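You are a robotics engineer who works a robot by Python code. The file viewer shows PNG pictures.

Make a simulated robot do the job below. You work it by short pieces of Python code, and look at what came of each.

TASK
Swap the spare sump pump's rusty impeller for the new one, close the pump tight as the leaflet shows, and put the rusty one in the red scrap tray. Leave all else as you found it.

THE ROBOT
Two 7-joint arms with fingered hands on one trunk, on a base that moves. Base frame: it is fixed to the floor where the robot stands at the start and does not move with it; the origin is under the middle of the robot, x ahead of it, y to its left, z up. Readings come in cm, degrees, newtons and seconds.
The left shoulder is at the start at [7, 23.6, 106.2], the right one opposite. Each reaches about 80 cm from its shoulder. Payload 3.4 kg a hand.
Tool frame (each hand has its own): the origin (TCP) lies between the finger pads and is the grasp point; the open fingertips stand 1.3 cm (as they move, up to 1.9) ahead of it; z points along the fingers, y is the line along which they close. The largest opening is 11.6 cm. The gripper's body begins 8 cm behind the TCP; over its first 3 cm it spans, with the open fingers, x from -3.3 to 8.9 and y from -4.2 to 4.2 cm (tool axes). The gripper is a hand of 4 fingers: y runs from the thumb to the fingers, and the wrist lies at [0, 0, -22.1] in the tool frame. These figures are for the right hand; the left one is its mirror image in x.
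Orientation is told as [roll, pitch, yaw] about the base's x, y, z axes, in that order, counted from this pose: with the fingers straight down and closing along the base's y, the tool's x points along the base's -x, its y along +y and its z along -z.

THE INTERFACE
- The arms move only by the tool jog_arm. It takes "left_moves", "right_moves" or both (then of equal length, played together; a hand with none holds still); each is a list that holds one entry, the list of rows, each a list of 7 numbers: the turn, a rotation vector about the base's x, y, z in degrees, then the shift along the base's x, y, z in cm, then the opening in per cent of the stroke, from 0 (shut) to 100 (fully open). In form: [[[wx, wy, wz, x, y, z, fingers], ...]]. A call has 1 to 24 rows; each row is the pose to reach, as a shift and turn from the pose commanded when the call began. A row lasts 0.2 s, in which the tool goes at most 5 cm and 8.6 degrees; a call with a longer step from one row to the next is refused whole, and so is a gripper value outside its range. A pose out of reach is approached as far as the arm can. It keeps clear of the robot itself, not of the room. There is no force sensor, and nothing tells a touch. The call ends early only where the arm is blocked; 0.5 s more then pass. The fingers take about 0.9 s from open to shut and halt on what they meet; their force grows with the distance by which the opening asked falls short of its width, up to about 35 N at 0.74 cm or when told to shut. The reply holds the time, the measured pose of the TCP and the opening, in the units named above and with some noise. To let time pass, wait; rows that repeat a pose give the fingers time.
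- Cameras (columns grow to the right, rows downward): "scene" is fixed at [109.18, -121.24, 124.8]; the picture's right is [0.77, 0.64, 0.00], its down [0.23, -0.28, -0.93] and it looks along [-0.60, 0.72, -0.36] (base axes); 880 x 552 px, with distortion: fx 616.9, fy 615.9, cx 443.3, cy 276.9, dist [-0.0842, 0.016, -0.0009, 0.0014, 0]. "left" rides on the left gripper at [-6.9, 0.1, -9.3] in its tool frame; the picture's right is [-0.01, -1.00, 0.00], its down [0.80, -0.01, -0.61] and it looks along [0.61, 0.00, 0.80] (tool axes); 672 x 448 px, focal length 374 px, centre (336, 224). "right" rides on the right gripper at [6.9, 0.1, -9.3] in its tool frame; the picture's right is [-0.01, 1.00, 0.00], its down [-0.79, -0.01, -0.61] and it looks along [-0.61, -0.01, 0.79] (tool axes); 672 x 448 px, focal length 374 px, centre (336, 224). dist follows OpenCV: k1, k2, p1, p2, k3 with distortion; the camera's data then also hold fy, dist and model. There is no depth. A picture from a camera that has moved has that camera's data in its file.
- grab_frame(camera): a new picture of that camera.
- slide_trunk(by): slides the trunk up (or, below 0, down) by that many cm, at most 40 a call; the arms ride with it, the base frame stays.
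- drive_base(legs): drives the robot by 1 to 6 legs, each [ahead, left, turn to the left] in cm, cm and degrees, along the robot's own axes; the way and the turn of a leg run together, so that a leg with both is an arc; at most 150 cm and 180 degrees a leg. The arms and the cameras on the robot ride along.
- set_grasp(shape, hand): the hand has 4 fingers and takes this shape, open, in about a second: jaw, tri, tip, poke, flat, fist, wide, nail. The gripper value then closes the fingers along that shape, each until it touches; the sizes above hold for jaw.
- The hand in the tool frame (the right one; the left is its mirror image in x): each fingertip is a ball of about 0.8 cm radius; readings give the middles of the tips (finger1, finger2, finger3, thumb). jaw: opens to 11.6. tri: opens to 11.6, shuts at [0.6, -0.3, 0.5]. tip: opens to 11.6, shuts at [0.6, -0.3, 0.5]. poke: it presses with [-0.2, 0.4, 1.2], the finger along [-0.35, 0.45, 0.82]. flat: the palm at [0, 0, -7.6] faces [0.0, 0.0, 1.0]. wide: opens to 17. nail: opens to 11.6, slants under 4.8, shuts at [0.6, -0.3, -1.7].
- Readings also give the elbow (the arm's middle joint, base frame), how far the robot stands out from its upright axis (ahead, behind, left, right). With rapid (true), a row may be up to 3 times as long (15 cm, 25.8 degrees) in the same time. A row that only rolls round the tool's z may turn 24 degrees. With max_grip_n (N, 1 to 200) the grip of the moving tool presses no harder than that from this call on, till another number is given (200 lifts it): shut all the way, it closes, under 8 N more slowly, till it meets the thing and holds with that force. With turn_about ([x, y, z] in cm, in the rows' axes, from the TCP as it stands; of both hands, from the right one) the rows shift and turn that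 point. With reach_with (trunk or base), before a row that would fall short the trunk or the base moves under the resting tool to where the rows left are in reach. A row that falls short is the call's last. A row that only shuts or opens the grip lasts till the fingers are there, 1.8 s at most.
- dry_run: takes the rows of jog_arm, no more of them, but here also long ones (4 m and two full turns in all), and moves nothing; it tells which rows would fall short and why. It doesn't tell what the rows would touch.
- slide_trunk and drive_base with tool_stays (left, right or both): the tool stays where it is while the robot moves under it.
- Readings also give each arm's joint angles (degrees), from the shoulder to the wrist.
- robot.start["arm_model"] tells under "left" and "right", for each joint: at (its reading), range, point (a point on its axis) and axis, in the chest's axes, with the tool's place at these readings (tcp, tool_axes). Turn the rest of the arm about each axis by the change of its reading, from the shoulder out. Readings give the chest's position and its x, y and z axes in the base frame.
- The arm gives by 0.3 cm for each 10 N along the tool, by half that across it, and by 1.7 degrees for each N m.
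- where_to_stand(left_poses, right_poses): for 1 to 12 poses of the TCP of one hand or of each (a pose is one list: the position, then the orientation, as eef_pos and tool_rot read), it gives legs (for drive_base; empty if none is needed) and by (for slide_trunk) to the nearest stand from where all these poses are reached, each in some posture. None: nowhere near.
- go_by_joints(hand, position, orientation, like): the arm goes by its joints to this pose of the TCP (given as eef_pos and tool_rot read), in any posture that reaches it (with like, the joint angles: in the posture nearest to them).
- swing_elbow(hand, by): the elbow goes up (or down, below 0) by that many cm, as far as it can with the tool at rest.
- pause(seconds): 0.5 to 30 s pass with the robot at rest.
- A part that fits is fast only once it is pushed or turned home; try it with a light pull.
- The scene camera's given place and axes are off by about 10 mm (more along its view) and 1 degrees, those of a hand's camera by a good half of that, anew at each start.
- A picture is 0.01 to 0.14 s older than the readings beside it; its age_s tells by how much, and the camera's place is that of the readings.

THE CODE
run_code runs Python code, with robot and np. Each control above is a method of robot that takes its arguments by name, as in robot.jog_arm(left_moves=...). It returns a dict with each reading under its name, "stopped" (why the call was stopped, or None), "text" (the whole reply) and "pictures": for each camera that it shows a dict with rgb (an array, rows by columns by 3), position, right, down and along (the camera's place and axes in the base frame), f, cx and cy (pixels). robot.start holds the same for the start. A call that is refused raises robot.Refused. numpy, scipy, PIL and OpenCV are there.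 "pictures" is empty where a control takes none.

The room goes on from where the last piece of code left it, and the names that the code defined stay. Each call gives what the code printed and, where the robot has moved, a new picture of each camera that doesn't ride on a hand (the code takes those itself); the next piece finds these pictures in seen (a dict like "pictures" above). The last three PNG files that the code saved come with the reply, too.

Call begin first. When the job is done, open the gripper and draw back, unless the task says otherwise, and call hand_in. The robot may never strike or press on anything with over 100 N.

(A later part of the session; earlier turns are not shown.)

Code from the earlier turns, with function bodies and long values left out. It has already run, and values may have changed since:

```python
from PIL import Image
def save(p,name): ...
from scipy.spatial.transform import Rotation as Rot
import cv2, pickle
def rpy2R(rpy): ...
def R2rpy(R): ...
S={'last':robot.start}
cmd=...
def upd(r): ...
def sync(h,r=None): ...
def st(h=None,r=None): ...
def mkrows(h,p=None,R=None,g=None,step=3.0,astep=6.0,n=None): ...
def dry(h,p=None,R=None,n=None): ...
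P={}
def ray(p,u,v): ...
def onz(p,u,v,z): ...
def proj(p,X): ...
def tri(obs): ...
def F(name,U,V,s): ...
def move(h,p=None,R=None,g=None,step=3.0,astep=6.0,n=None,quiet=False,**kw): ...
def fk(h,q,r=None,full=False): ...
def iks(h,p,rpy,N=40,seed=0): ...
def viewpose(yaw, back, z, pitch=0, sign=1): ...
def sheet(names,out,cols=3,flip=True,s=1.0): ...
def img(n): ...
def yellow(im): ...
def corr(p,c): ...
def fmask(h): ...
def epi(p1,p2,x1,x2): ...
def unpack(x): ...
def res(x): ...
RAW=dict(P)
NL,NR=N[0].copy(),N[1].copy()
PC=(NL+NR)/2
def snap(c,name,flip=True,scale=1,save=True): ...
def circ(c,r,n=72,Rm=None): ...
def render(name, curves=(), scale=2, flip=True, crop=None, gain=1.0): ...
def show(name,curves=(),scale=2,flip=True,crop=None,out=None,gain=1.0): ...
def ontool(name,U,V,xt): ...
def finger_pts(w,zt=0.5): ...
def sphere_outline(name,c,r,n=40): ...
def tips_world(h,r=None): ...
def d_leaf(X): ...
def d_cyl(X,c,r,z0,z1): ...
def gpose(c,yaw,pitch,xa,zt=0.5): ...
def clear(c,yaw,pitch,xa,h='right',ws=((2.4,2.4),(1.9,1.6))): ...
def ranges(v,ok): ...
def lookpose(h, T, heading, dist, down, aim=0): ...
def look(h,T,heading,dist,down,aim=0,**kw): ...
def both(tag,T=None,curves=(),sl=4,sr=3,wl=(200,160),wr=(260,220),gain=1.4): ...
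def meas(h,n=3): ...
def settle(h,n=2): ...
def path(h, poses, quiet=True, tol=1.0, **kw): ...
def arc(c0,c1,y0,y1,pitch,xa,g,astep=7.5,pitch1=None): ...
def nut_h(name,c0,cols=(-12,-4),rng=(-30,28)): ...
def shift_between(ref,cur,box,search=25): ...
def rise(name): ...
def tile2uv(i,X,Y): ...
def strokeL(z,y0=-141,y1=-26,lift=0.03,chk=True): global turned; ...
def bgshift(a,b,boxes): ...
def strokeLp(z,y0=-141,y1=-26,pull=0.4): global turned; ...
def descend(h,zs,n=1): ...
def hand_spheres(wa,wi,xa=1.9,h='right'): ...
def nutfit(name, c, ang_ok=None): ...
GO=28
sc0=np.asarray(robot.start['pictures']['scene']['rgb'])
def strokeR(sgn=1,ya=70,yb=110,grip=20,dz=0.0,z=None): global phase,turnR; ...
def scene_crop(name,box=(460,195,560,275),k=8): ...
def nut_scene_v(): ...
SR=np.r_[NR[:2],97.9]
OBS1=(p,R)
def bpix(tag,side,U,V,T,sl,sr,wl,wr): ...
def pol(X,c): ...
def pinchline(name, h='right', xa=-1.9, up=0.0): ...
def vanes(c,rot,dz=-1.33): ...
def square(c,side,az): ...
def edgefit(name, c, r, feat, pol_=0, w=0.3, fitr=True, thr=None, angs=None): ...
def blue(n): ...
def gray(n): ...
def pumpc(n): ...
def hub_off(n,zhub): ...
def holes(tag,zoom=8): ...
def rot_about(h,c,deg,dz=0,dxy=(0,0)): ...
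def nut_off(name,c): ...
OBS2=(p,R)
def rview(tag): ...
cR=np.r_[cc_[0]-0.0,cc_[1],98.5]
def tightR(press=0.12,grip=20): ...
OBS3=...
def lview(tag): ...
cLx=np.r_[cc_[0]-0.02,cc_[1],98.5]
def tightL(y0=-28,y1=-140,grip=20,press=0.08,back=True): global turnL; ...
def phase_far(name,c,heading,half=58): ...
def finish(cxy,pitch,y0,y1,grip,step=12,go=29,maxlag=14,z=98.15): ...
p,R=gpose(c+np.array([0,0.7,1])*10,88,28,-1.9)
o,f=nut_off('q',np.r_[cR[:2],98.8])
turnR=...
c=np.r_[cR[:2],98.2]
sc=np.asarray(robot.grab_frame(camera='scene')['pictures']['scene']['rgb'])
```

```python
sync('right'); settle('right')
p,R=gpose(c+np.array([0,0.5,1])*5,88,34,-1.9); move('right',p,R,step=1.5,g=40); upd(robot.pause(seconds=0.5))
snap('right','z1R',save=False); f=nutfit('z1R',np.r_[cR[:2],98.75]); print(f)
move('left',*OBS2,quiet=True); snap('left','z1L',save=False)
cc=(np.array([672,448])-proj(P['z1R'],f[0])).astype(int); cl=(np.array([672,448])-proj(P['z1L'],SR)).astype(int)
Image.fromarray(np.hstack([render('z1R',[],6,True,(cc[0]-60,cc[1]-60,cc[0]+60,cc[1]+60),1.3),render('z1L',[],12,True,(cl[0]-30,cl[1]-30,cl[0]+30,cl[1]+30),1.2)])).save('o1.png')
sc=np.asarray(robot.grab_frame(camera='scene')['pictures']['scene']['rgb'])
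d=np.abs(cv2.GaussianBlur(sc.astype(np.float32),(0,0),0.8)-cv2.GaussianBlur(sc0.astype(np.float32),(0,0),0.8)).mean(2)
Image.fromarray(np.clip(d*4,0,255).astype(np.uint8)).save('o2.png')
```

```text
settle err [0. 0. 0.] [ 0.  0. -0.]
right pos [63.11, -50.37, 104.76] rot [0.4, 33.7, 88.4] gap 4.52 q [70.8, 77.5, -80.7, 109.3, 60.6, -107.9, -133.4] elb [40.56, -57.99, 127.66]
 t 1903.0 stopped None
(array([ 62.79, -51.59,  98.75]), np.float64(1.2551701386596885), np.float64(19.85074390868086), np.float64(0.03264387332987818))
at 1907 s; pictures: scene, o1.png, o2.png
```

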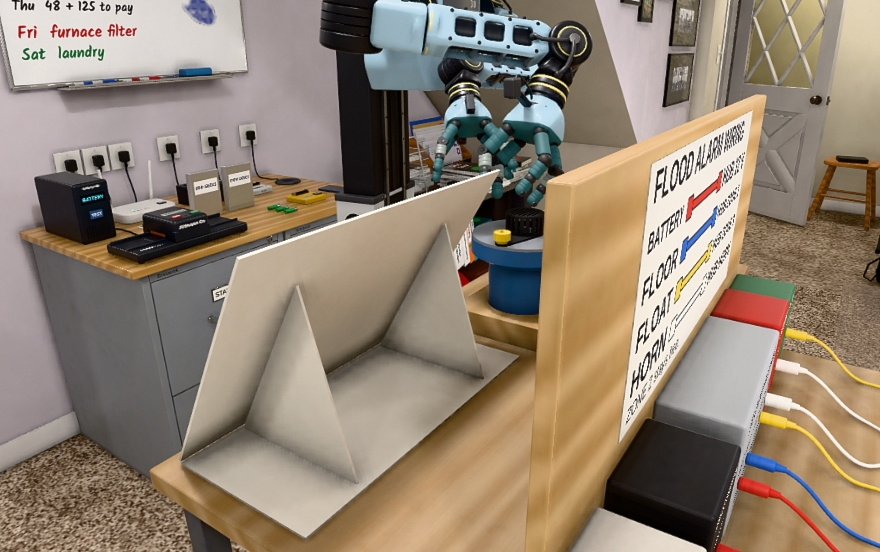

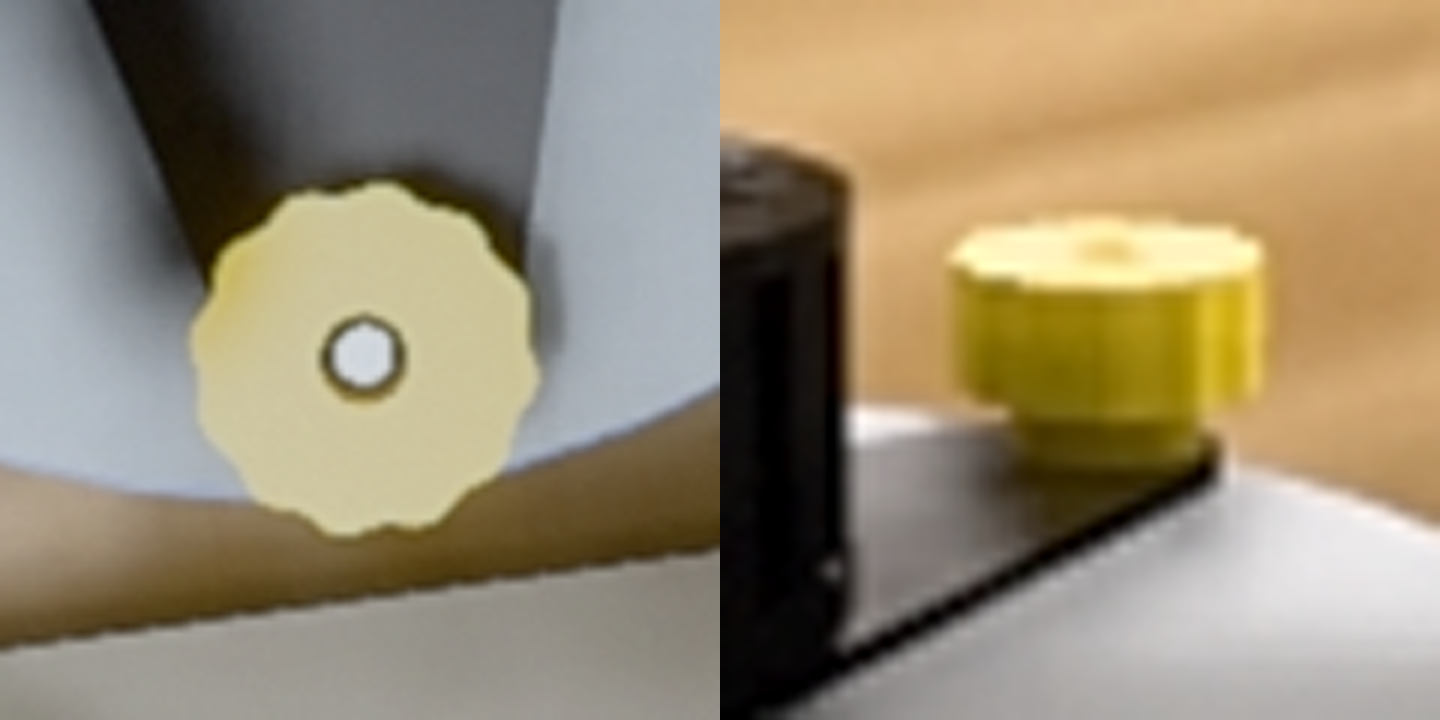

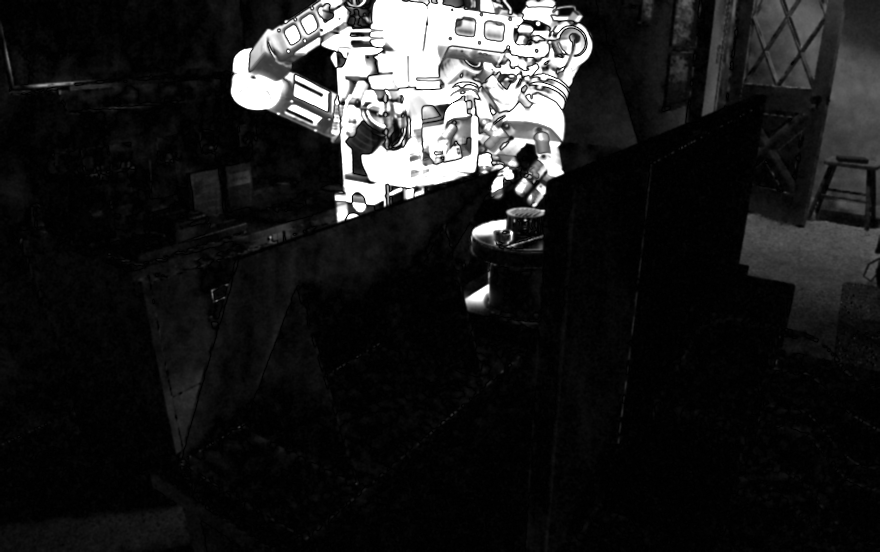

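```python
move('left',[48,-2,108],[0,30,115],quiet=True)
cR=np.r_[f[0][0]+0.1,f[0][1],98.15]; c=cR.copy()
p,R=gpose(c+np.array([0,0.5,1])*3,88,37,-1.9); move('right',p,R,g=GO,quiet=True); settle('right')
path('right',[gpose(c+np.array([0,0.5,1])*s_,88,40-1.0*s_,-1.9)+(GO,) for s_ in (2.2,1.5,1.0,0.5,0)]); upd(robot.pause(seconds=0.5))
for it in range(2):
    snap('right','q',save=False); o,f=nut_off('q',np.r_[cR[:2],98.8]); o=o+[0.1,0,0]; print(o,f)
    if np.linalg.norm(o[:2])<0.08: break
    cR[:2]+=np.clip(o[:2]*0.8,-0.25,0.25); move('right',*gpose(np.r_[cR[:2],98.15],88,40,-1.9),n=2,quiet=True); upd(robot.pause(seconds=0.5))
print(np.round(clear(np.r_[cR[:2],98.15],104,40,-1.9,ws=((2.4,2.4),)),2))
tot,lag=finish(cR,40,104,74,20,step=10,go=GO,maxlag=30); st('right')
```

```text
settle err [-0.08 -0.07 -0.05] [0.5  0.06 0.14]
[ 0.01 -0.05  0.5 ] (array([ 62.83, -51.56,  98.8 ]), np.float64(1.2147142225768413), np.float64(19.84132029676757), np.float64(0.03371294028148677))
[1.49 0.36 0.25]
turned -0.7 lag 29.3 phase 19.5 [-0.1, (-0.5, 0.4), (-0.5, 0.1), (0.3, 0.2), 0.1]
right pos [62.51, -52.52, 99.85] rot [0.3, 40.2, 74.0] gap 3.23 q [68.4, 70.9, -86.9, 96.7, 60.0, -108.1, -122.0] elb [42.94, -56.39, 126.12]
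 t 1922.9 stopped None
at 1923 s; pictures: scene
```

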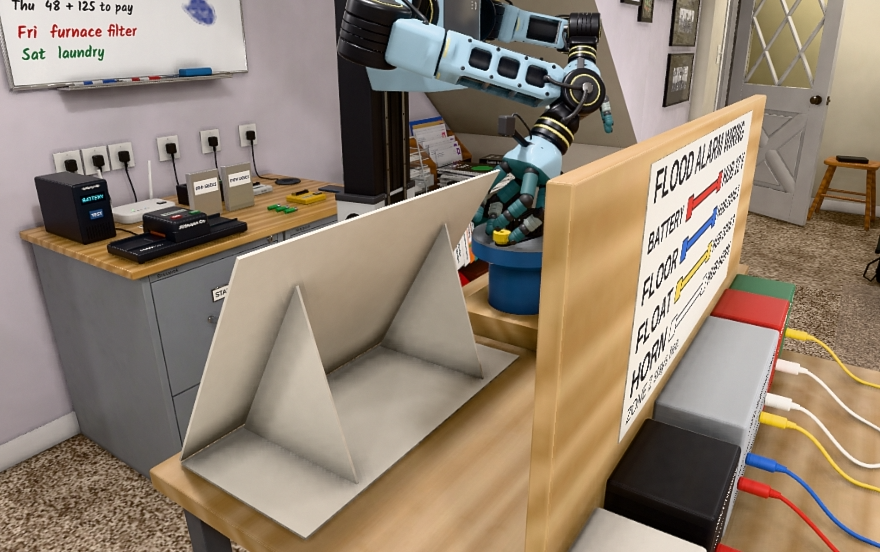

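```python
c=np.r_[cR[:2],98.2]
print(cmd['right']['p'] if 'p' in cmd['right'] else cmd['right'], R2rpy(cmd['right']['R']))
path('right',arc(c,c,R2rpy(cmd['right']['R'])[2],88,40,-1.9,GO,astep=8))
print(S['ok'])
if S['ok']:
    path('right',[gpose(c+np.array([0,0.7,1])*s_,88,40-1.2*s_,-1.9)+(GO,) for s_ in np.arange(0.8,10.1,0.8)])
print(S['ok'])
st('right')
```

```text
[ 62.58 -52.68  99.75] [ 0. 40. 74.]
True
True
right pos [62.85, -46.26, 109.34] rot [0.0, 29.0, 88.1] gap 3.23 q [76.4, 75.5, -77.2, 112.1, 68.3, -113.7, -130.8] elb [41.72, -57.45, 128.49]
 t 1926.9 stopped None
at 1927 s; pictures: scene
```

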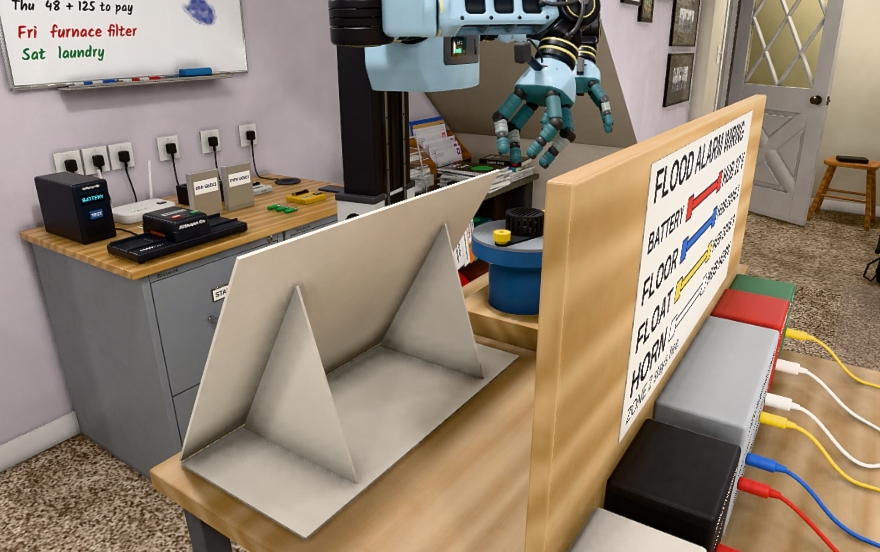

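```python
print(cLx, cR, OBS1, OBS2, OBS3)
snap('right','fin_r0')
```

```text
[ 61.79 -38.18  98.5 ] [ 62.89 -51.59  98.15] (array([ 50.61, -31.64, 102.42]), array([[ 0.54, -0.74,  0.4 ],
       [-0.6 , -0.67, -0.44],
       [ 0.6 ,  0.  , -0.8 ]])) (array([ 45.63, -35.22, 102.91]), array([[ 0.56, -0.68,  0.48],
       [-0.52, -0.73, -0.44],
       [ 0.65, -0.  , -0.76]])) (array([ 55.03, -23.47, 100.69]), array([[ 0.31, -0.91,  0.29],
       [-0.67, -0.42, -0.61],
       [ 0.68,  0.  , -0.74]]))
at 1927 s; pictures: fin_r0.png
```

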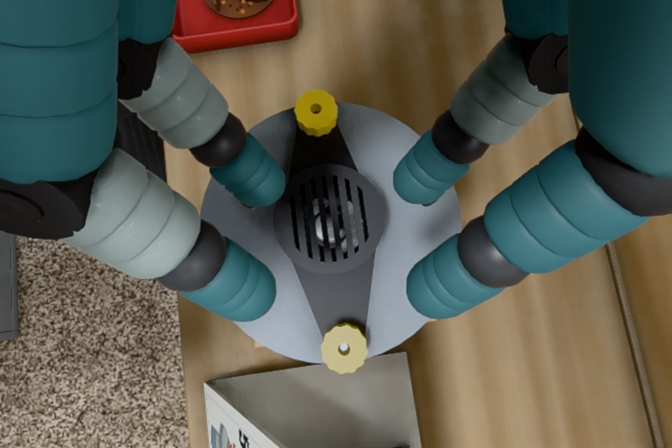

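```python
print(nutfit('fin_r0',np.r_[cLx[:2],98.75]), nutfit('fin_r0',np.r_[cR[:2],98.75]))
# current ball-centre point
R0=cmd['right']['R']; c0=cmd['right']['p']+R0@np.array([-1.9,0,0.5]); print(c0)
c1=np.r_[cLx[:2],108.0]
poses=arc(c0,c1,88,60,R2rpy(R0)[1],-1.9,GO,astep=5,pitch1=10)+arc(c1,c1,60,-50,10,-1.9,GO,astep=7.5,pitch1=0)
c_=cmd['right']
rows=[list(map(float,list(Rot.from_matrix(R@c_['R'].T).as_rotvec(degrees=True))+list(np.array(p)-c_['p'])+[g])) for p,R,g in poses]
print(len(rows)); print(robot.dry_run(right_moves=[rows[:24]])['text'])
```

```text
(array([ 61.89, -38.16,  98.75]), np.float64(1.2547247725038801), np.float64(2.038874657642617), np.float64(0.022395127867968465)) (array([ 62.77, -51.46,  98.75]), np.float64(1.3020391531560958), np.float64(18.551924393842448), np.float64(0.02734125946125626))
[ 62.89 -44.87 107.8 ]
21
right hand would fall short: row 1, 2, 3, 4, 5 (row 1: joint 7 at its end (1 is at the shoulder); short by 1.1 cm and 33.0 degrees; another posture of the arm reaches the last pose; with reach_with the robot looks for a place from which the rows are in reach)
right fingertips at the last pose, as now bent (base frame): [[57.7, -38.3, 110.0], [60.3, -36.3, 108.1], [63.3, -40.1, 108.1], [60.6, -42.1, 110.0]]
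at 1927 s; pictures: scene
```

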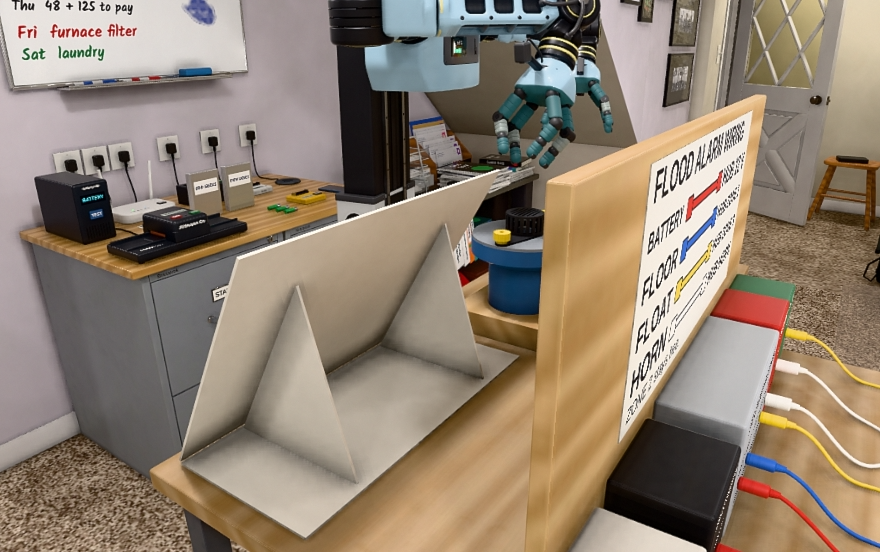

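```python
print([j['range'] for j in robot.start['arm_model']['right']['joints']] if 'joints' in robot.start['arm_model']['right'] else robot.start['arm_model']['right'])
def dr(poses,h='right'):
    c_=cmd[h]
    rows=[list(map(float,list(Rot.from_matrix(R@c_['R'].T).as_rotvec(degrees=True))+list(np.array(p)-c_['p'])+[g])) for p,R,g in poses]
    print(len(rows),robot.dry_run(**{h+'_moves':[rows[:24]]})['text'].split('\n')[0])
pt=R2rpy(R0)[1]; print(pt,R2rpy(R0))
dr(arc(c0,c0,88,87,pt,-1.9,GO))
dr(arc(c0,c0,88,60,pt,-1.9,GO))
dr(arc(c0,c1,88,30,pt,-1.9,GO)+arc(c1,c1,30,-50,pt,-1.9,GO,pitch1=0))
```

```text
{'at': [39.78, 118.87, -4.26, 109.97, 127.34, -115.19, -73.0], 'range': [[-66.0, 170.0], [-23.0, 147.0], [-147.0, 147.0], [2.0, 144.0], [-164.0, 164.0], [-115.0, 115.0], [-172.0, 172.0]], 'point': [[6.83, -16.72, 0.05], [6.83, -23.41, 0.06], [4.29, -30.59, 3.12], [0.67, -47.44, 11.94], [9.02, -47.25, 17.66], [26.86, -41.75, 26.47], [26.87, -41.77, 20.97]], 'axis': [[0.0, -1.0, 0.0019], [-0.7675, -0.0012, -0.6411], [-0.3096, -0.875, 0.3722], [-0.5028, 0.4829, 0.7169], [0.8643, 0.2661, 0.4269], [0.2928, -0.9562, 0.0033], [0.0023, -0.0028, -1.0]], 'slides': [False, False, False, False, False, False, False], 'tcp': [26.91, -41.82, 4.33], 'tool_axes': [[-1.0, -0.0004, -0.0023], [-0.0004, 1.0, -0.0028], [0.0023, -0.0028, -1.0]]}
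0.0 [0. 0. 0.]
1 right hand would fall short: row 1 (row 1: joint 7 at its end (1 is at the shoulder); short by 0.9 cm and 39.0 degrees; another posture of the arm reaches the last pose; with reach_with the robot looks for a place from which the rows are in reach)
4 right hand would fall short: row 1 (row 1: joint 7 at its end (1 is at the shoulder); short by 0.8 cm and 32.0 degrees; another posture of the arm reaches the last pose; with reach_with the robot looks for a place from which the rows are in reach)
19 right hand would fall short: row 1 (row 1: joint 7 at its end (1 is at the shoulder); short by 0.9 cm and 31.0 degrees; another posture of the arm reaches the last pose; with reach_with the robot looks for a place from which the rows are in reach)
at 1927 s; pictures: scene
```

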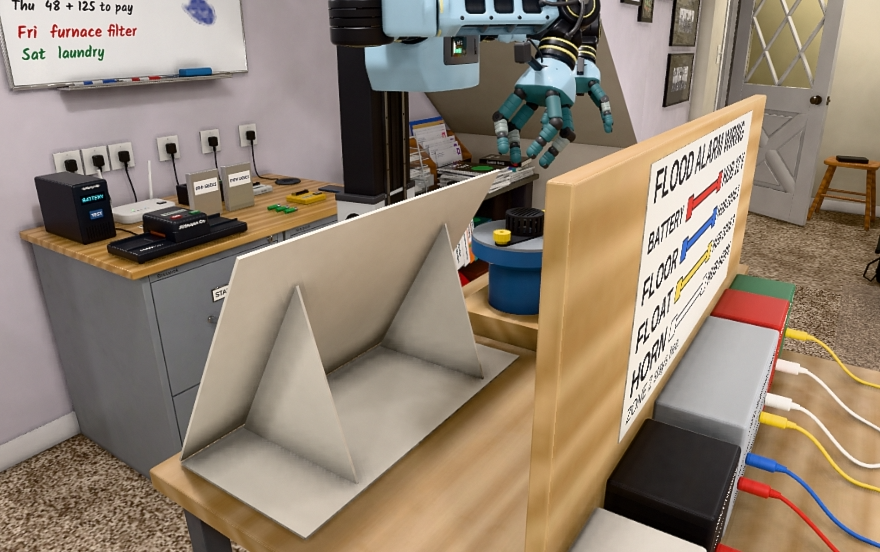

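```python
R0=np.diag([-1.,1.,-1.])
print(R2rpy(cmd['right']['R']), R2rpy(cmd['left']['R']))
pt_=R2rpy(cmd['right']['R'])[1]
way=arc(c0,c1,88,60,pt_,-1.9,GO,astep=5,pitch1=10)+arc(c1,c1,60,-50,10,-1.9,GO,astep=7.5,pitch1=0)
dr(way)
```

```text
[ 0.   28.48 88.  ] [  0.  30. 115.]
22 every row is in reach
at 1927 s; pictures: scene
```

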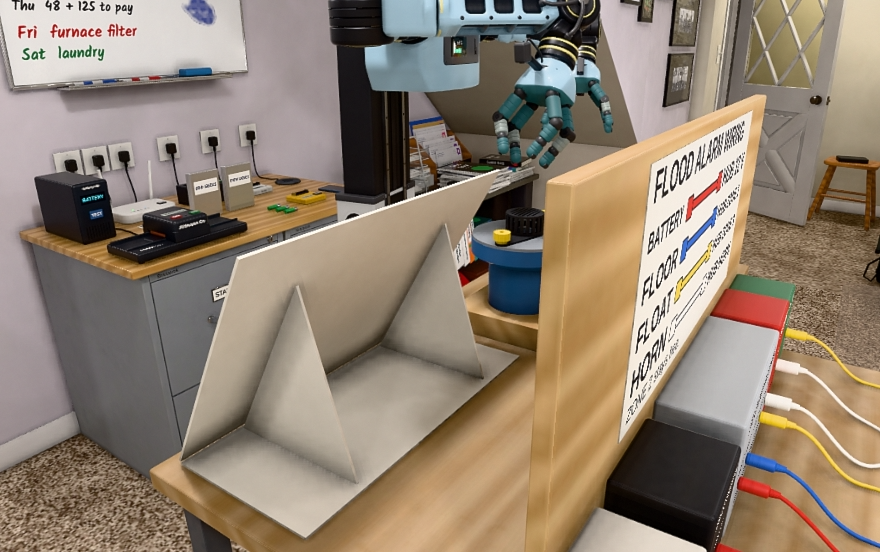

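```python
path('right',way,quiet=False)
if S['ok']:
    cc=np.r_[61.89,-38.16,101.5]
    path('right',[gpose(c1+(cc-c1)*k/4,-50,0,-1.9)+(GO,) for k in range(1,5)],quiet=False)
    robot.pause(seconds=0.5)
    snap('right','fin_l1',scale=2)
    print(nut_off('fin_l1',np.r_[61.89,-38.16,98.75]))
```

```text
right pos [60.55, -36.58, 108.84] rot [0.0, 0.6, -50.1] gap 3.23 q [70.2, 80.8, -67.8, 118.3, 89.0, -93.6, 12.0] elb [39.43, -58.75, 129.11]
 t 1931.8 stopped None
right pos [60.57, -36.61, 102.19] rot [0.0, 0.6, -50.1] gap 3.23 q [63.0, 80.0, -72.0, 117.0, 82.4, -84.1, 11.7] elb [39.58, -58.4, 127.73]
 t 1933.1 stopped None
(array([ 0.09,  0.06, -2.71]), (array([ 61.73, -38.04,  98.75]), np.float64(1.2028380123212659), np.float64(2.390162624918757), np.float64(0.026164295683836363)))
at 1934 s; pictures: scene, fin_l1.png
```

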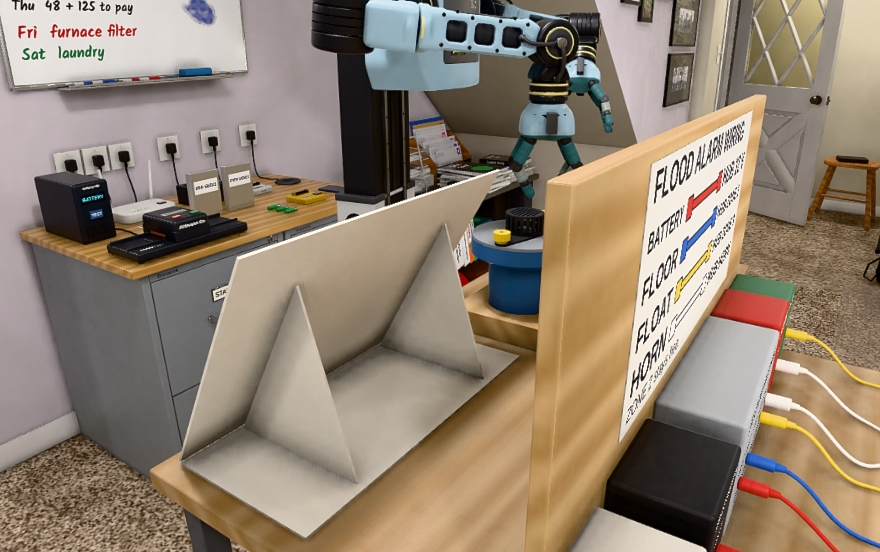

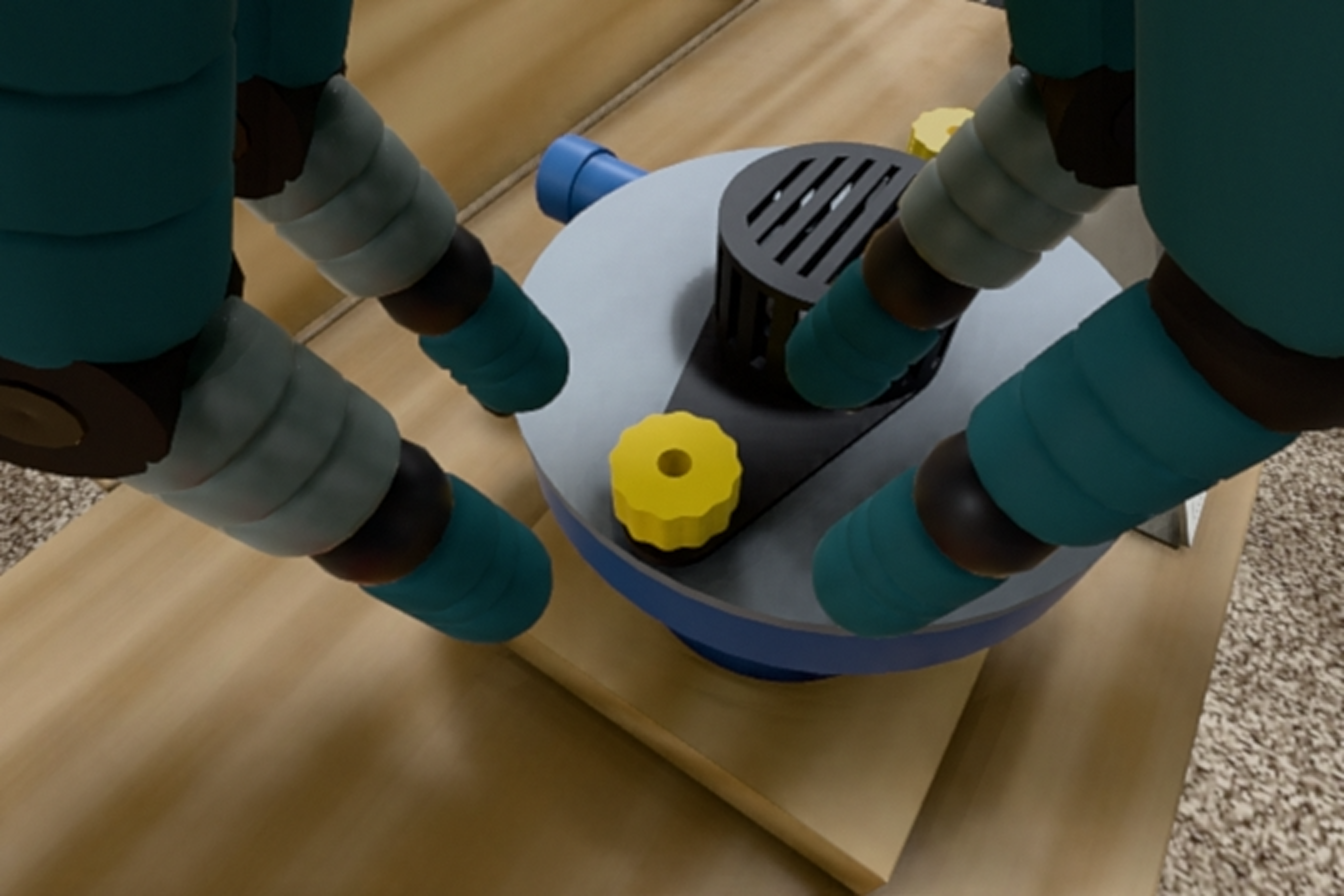

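```python
cc2=np.r_[61.89,-38.14,98.15]
path('right',[gpose(cc+(cc2-cc)*k/4,-50,0,-1.9)+(GO,) for k in range(1,5)],quiet=False)
robot.pause(seconds=0.5)
snap('right','fin_l2',scale=2)
print(nut_off('fin_l2',np.r_[61.89,-38.16,98.75]))
print(phase_far('fin_l2',np.r_[61.89,-38.14,98.75],-50))
```

```text
right pos [60.61, -36.72, 98.8] rot [0.0, 0.6, -50.1] gap 3.23 q [59.7, 78.4, -75.0, 114.9, 78.8, -79.0, 11.7] elb [40.19, -58.1, 127.07]
 t 1934.9 stopped None
(array([0.08, 0.07, 0.59]), (array([ 61.84, -37.91,  98.75]), np.float64(1.1900034810990683), np.float64(2.2445402971604853), np.float64(0.03193694081451079)))
(np.float64(3.339318256267724), np.float64(0.03945725707667718))
at 1935 s; pictures: scene, fin_l2.png
```

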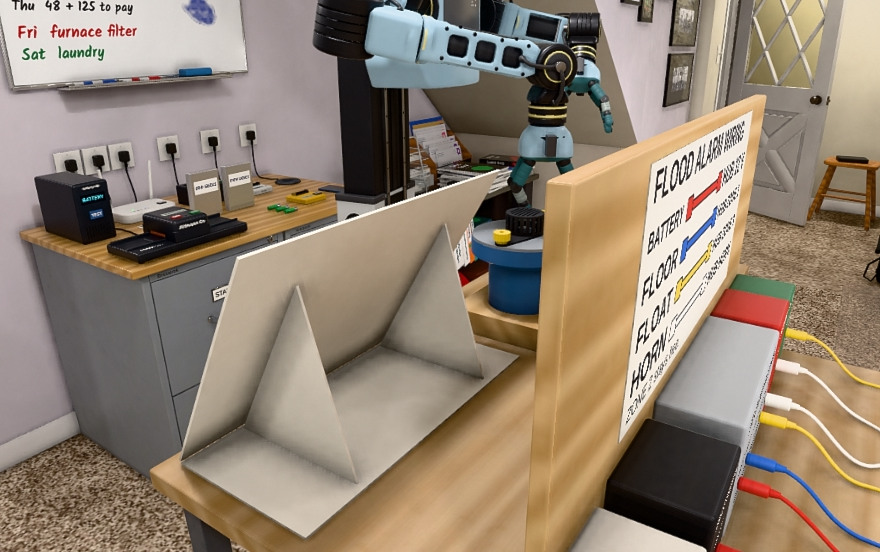

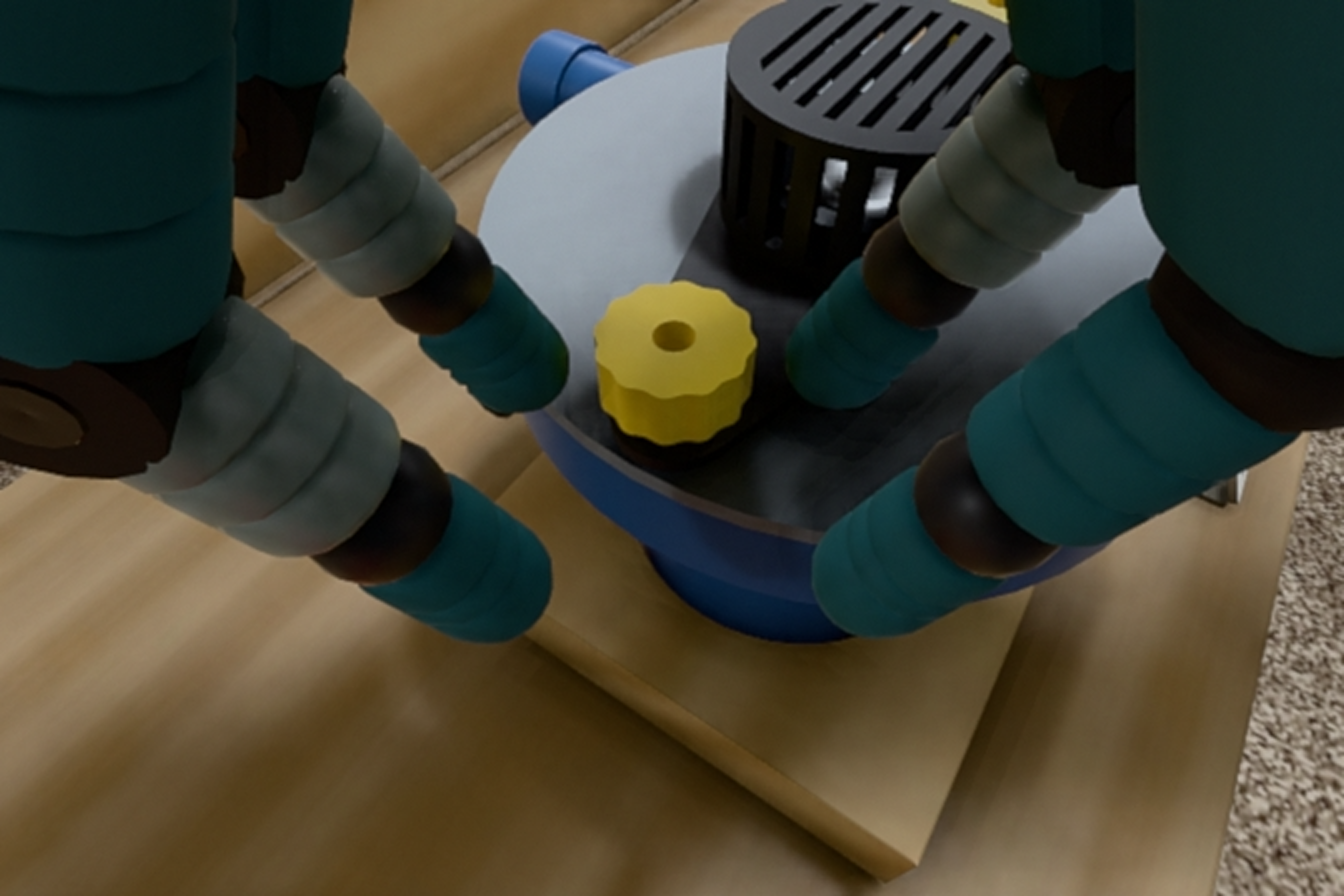

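```python
finish(cc2,0,-50,-80,20,step=10,maxlag=22)
st('right')
snap('right','fin_l3',scale=2)
print(nut_off('fin_l3',np.r_[61.89,-38.16,98.75]))
```

```text
turned -3.7 lag 25.2 phase 29.4 [0.1, (0.1, 0.2), (-3.9, 0.6), (-0.9, 0.3), 1.0]
right pos [61.59, -36.07, 98.85] rot [-0.1, 0.3, -79.8] gap 3.41 q [58.6, 76.5, -73.1, 113.0, 78.2, -79.9, 41.4] elb [40.45, -58.27, 126.93]
 t 1948.4 stopped None
(array([ 0.45, -0.27,  0.44]), (array([ 62.12, -38.31,  98.75]), np.float64(1.2054763589456297), np.float64(0.004295401420908486), np.float64(0.03133812323304128)))
at 1948 s; pictures: scene, fin_l3.png
```

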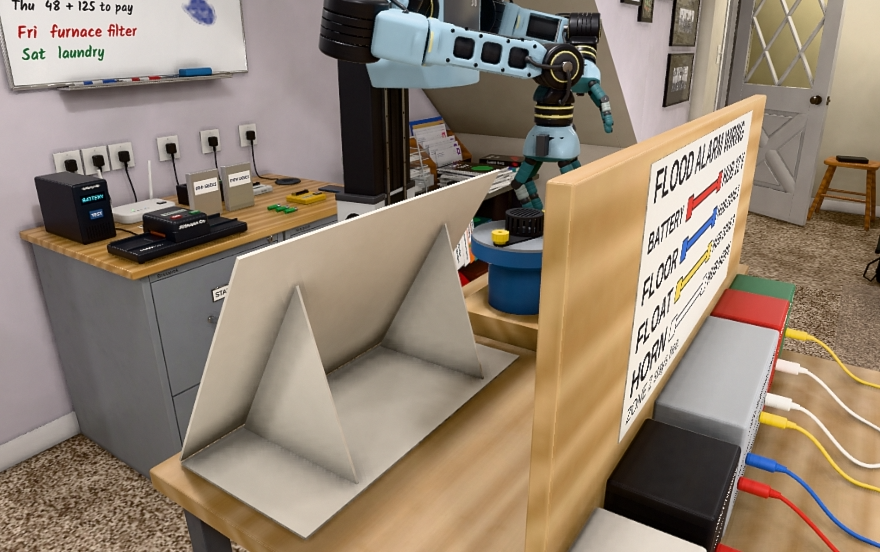

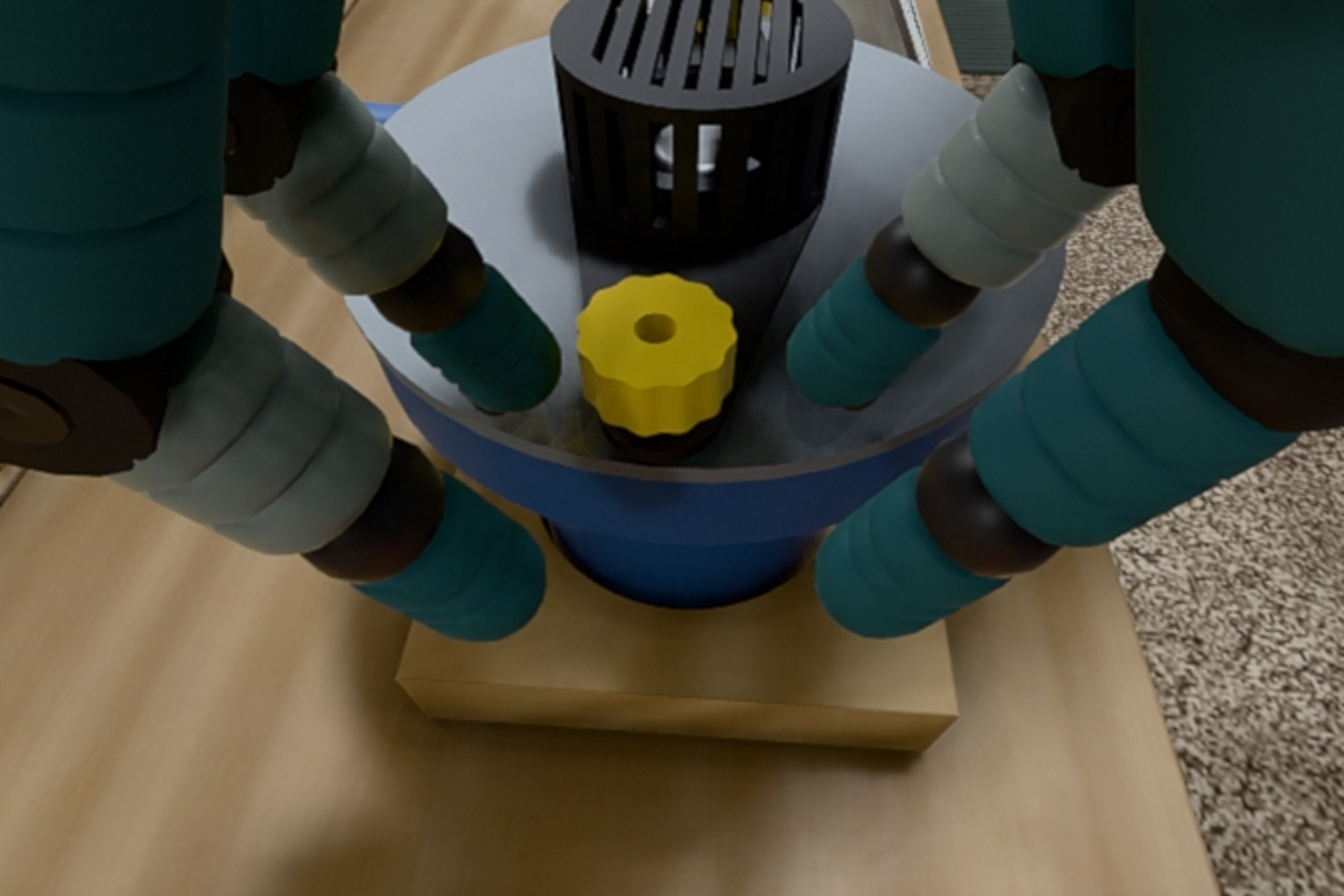

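```python
ca=cc2+np.array([0.2,0,0]); 
path('right',[gpose(ca+np.array([0,0,s_]),-80,0,-1.9)+(31,) for s_ in [0,0.8,1.6,2.4,3.2,5,7,9,11,13]],quiet=False)
print(NL,NR,PC)
if S['ok']:
    move('right',[56,-42,116],[0,0,-40],g=100)
    snap('right','fin_r1')
```

```text
right pos [61.75, -36.23, 111.78] rot [0.0, 0.4, -80.0] gap 3.57 q [69.6, 77.6, -61.7, 115.5, 89.8, -99.0, 41.9] elb [40.44, -58.04, 128.83]
 t 1951.0 stopped None
[ 61.78 -38.2   98.79] [ 63.06 -51.61  98.78] [ 62.42 -44.9   98.78]
right pos [56.14, -41.83, 116.05] rot [0.2, 0.3, -40.0] gap 11.59 q [70.8, 96.0, -56.8, 125.5, 100.2, -100.0, -3.9] elb [33.2, -61.54, 132.44]
 t 1952.9 stopped None
at 1953 s; pictures: scene, fin_r1.png
```

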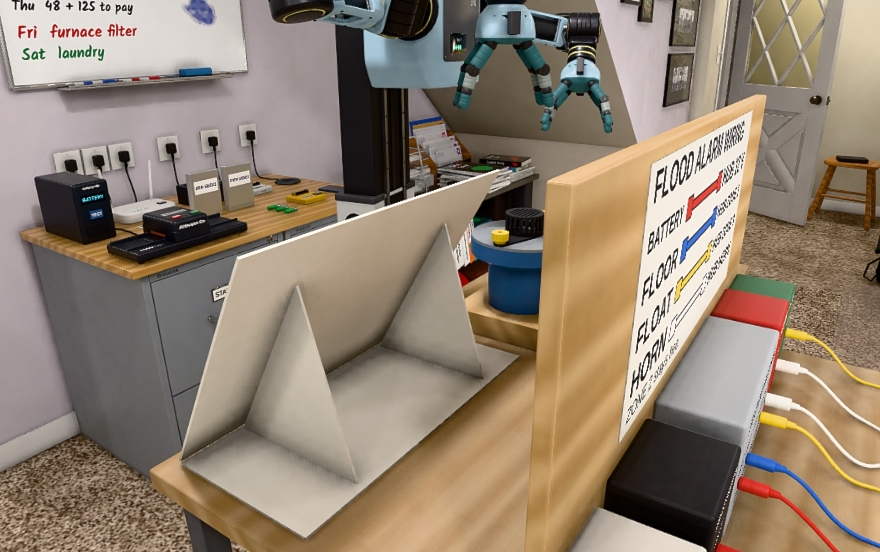

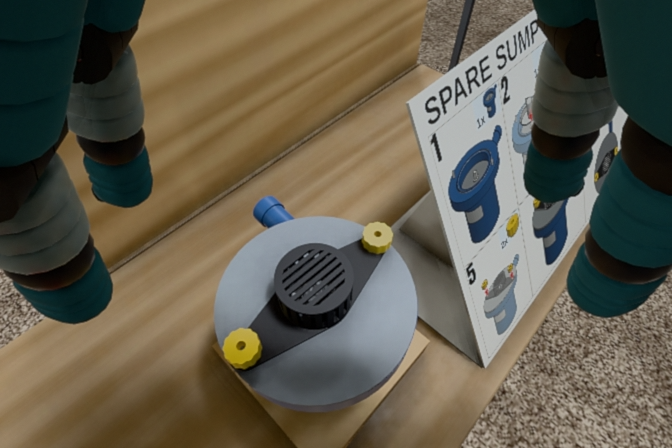

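```python
print(nutfit('fin_r1',np.r_[62.1,-38.2,98.75])[0], nutfit('fin_r1',np.r_[62.6,-51.6,98.75])[0])
snap('left','fin_tray0')
move('right',[48,-52,120],[0,0,-20],g=100)
p_,R_=OBS2
move('left',p_+np.array([0,4,5]),R_,g=100)
if S['ok']:
    move('left',p_,R_,g=100); robot.pause(seconds=0.5)
    snap('left','fin_side',scale=2)
```

```text
[ 61.88 -38.31  98.75] [ 62.54 -51.89  98.75]
right pos [47.92, -52.05, 120.14] rot [0.3, 0.5, -20.1] gap 11.59 q [78.3, 124.1, -59.2, 129.1, 109.2, -102.1, -46.1] elb [20.03, -61.33, 135.34]
 t 1954.5 stopped None
left pos [45.55, -31.1, 108.02] rot [-0.3, 40.3, 137.0] gap 11.61 q [69.4, -12.2, -91.6, 108.0, -143.8, 79.0, 151.8] elb [39.61, 8.77, 121.15]
 t 1957.1 stopped None
left pos [45.49, -35.1, 102.97] rot [-0.4, 40.3, 136.9] gap 11.61 q [64.8, -19.3, -98.7, 95.8, -149.2, 72.4, 153.4] elb [38.29, 5.14, 119.84]
 t 1958.2 stopped None
at 1959 s; pictures: scene, fin_tray0.png, fin_side.png
```

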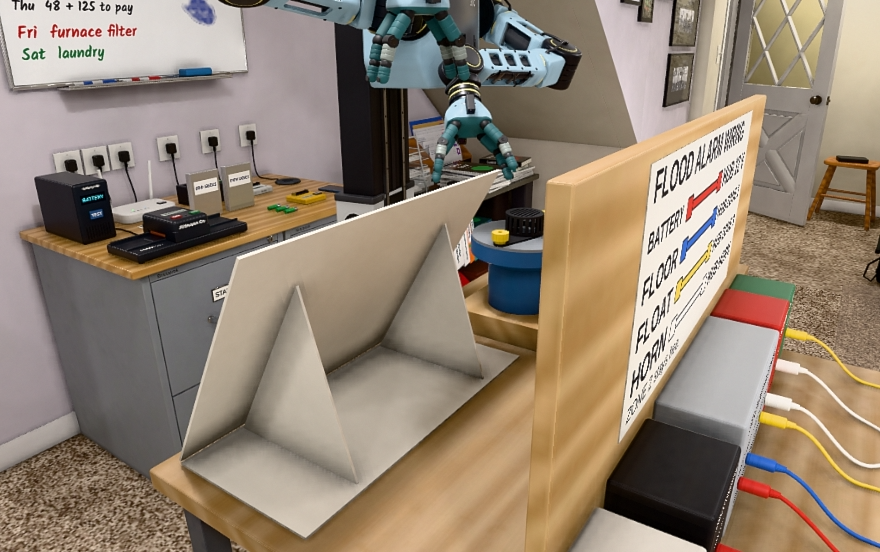

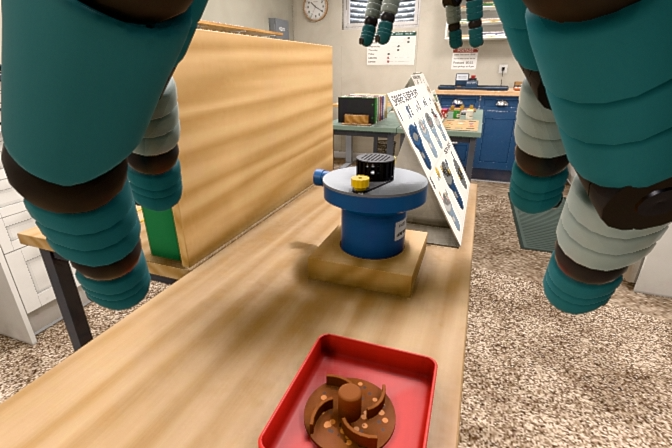

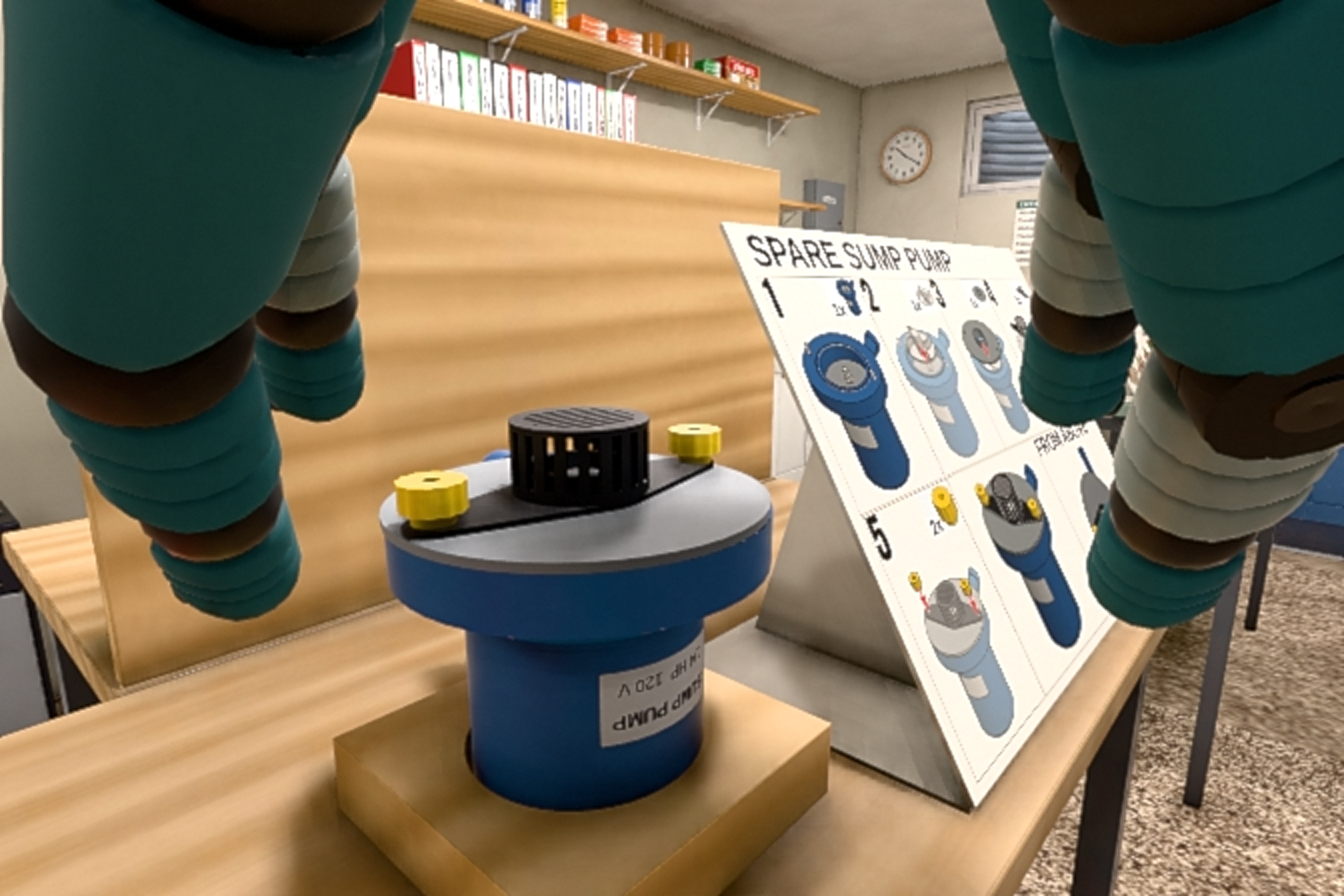

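```python
pos=np.array(RAW['fin_side']['position'])
print([(k,round(float(np.linalg.norm(np.array(v['position'])-pos)),1)) for k,v in RAW.items() if np.linalg.norm(np.array(v['position'])-pos)<3][:30])
Image.fromarray(render('fin_side',(),6,True,(180,190,400,300),1.3)).save('fin_zoom.png')
move('left',p_+np.array([0,4,5]),R_,g=100)
move('left',[44,-8,112],[0,30,125],g=100)
snap('left','fin_tray1')
```

```text
[('m6L', 0.1), ('m7L', 0.1), ('m8L', 0.1), ('m9L', 0.2), ('z1L', 0.2), ('fin_side', 0.0)]
left pos [45.43, -31.28, 108.08] rot [-0.2, 40.4, 136.8] gap 11.61 q [68.8, -12.2, -91.9, 107.8, -144.5, 78.7, 151.6] elb [39.38, 8.67, 121.04]
 t 1959.8 stopped None
left pos [43.91, -7.91, 112.13] rot [-0.1, 30.1, 124.9] gap 11.61 q [75.0, 37.7, -76.2, 139.5, -109.5, 75.6, 120.1] elb [31.88, 30.32, 125.37]
 t 1962.0 stopped None
at 1962 s; pictures: scene, fin_zoom.png, fin_tray1.png
```

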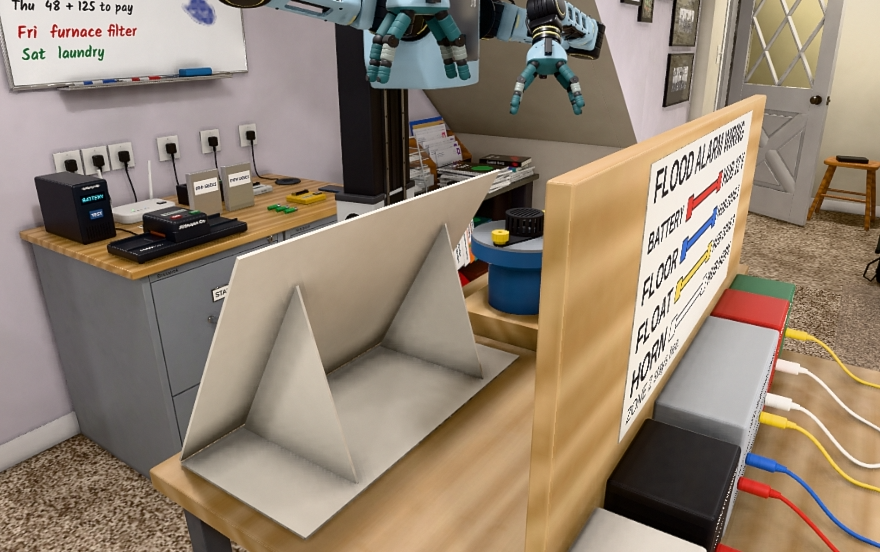

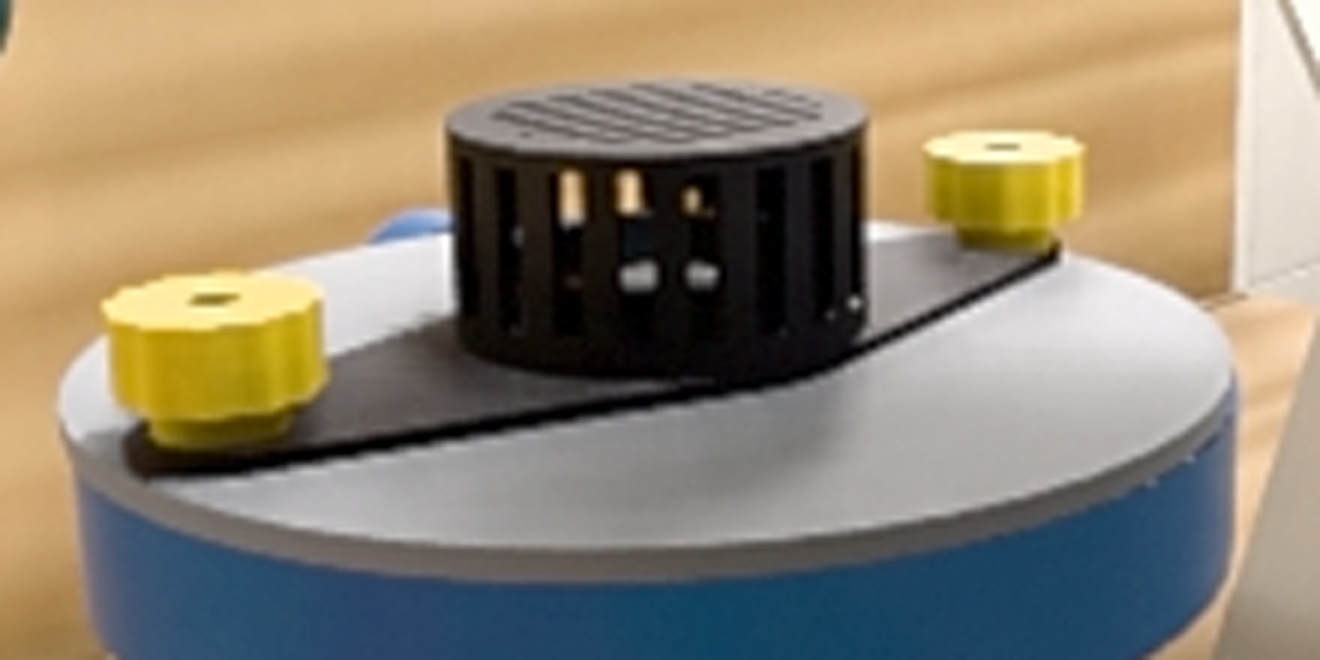

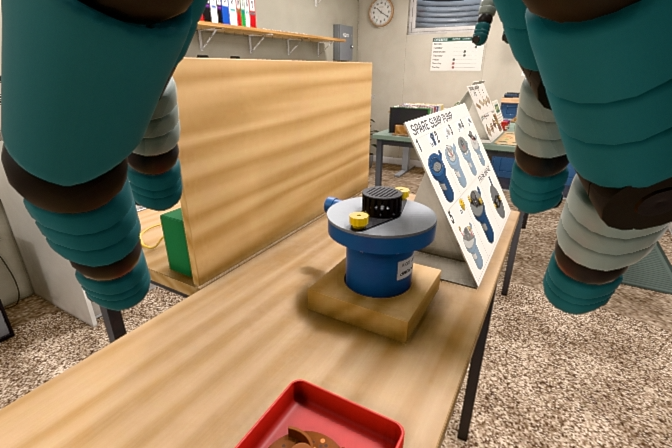

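Request:
hand_in()

```text
Handed in.
```

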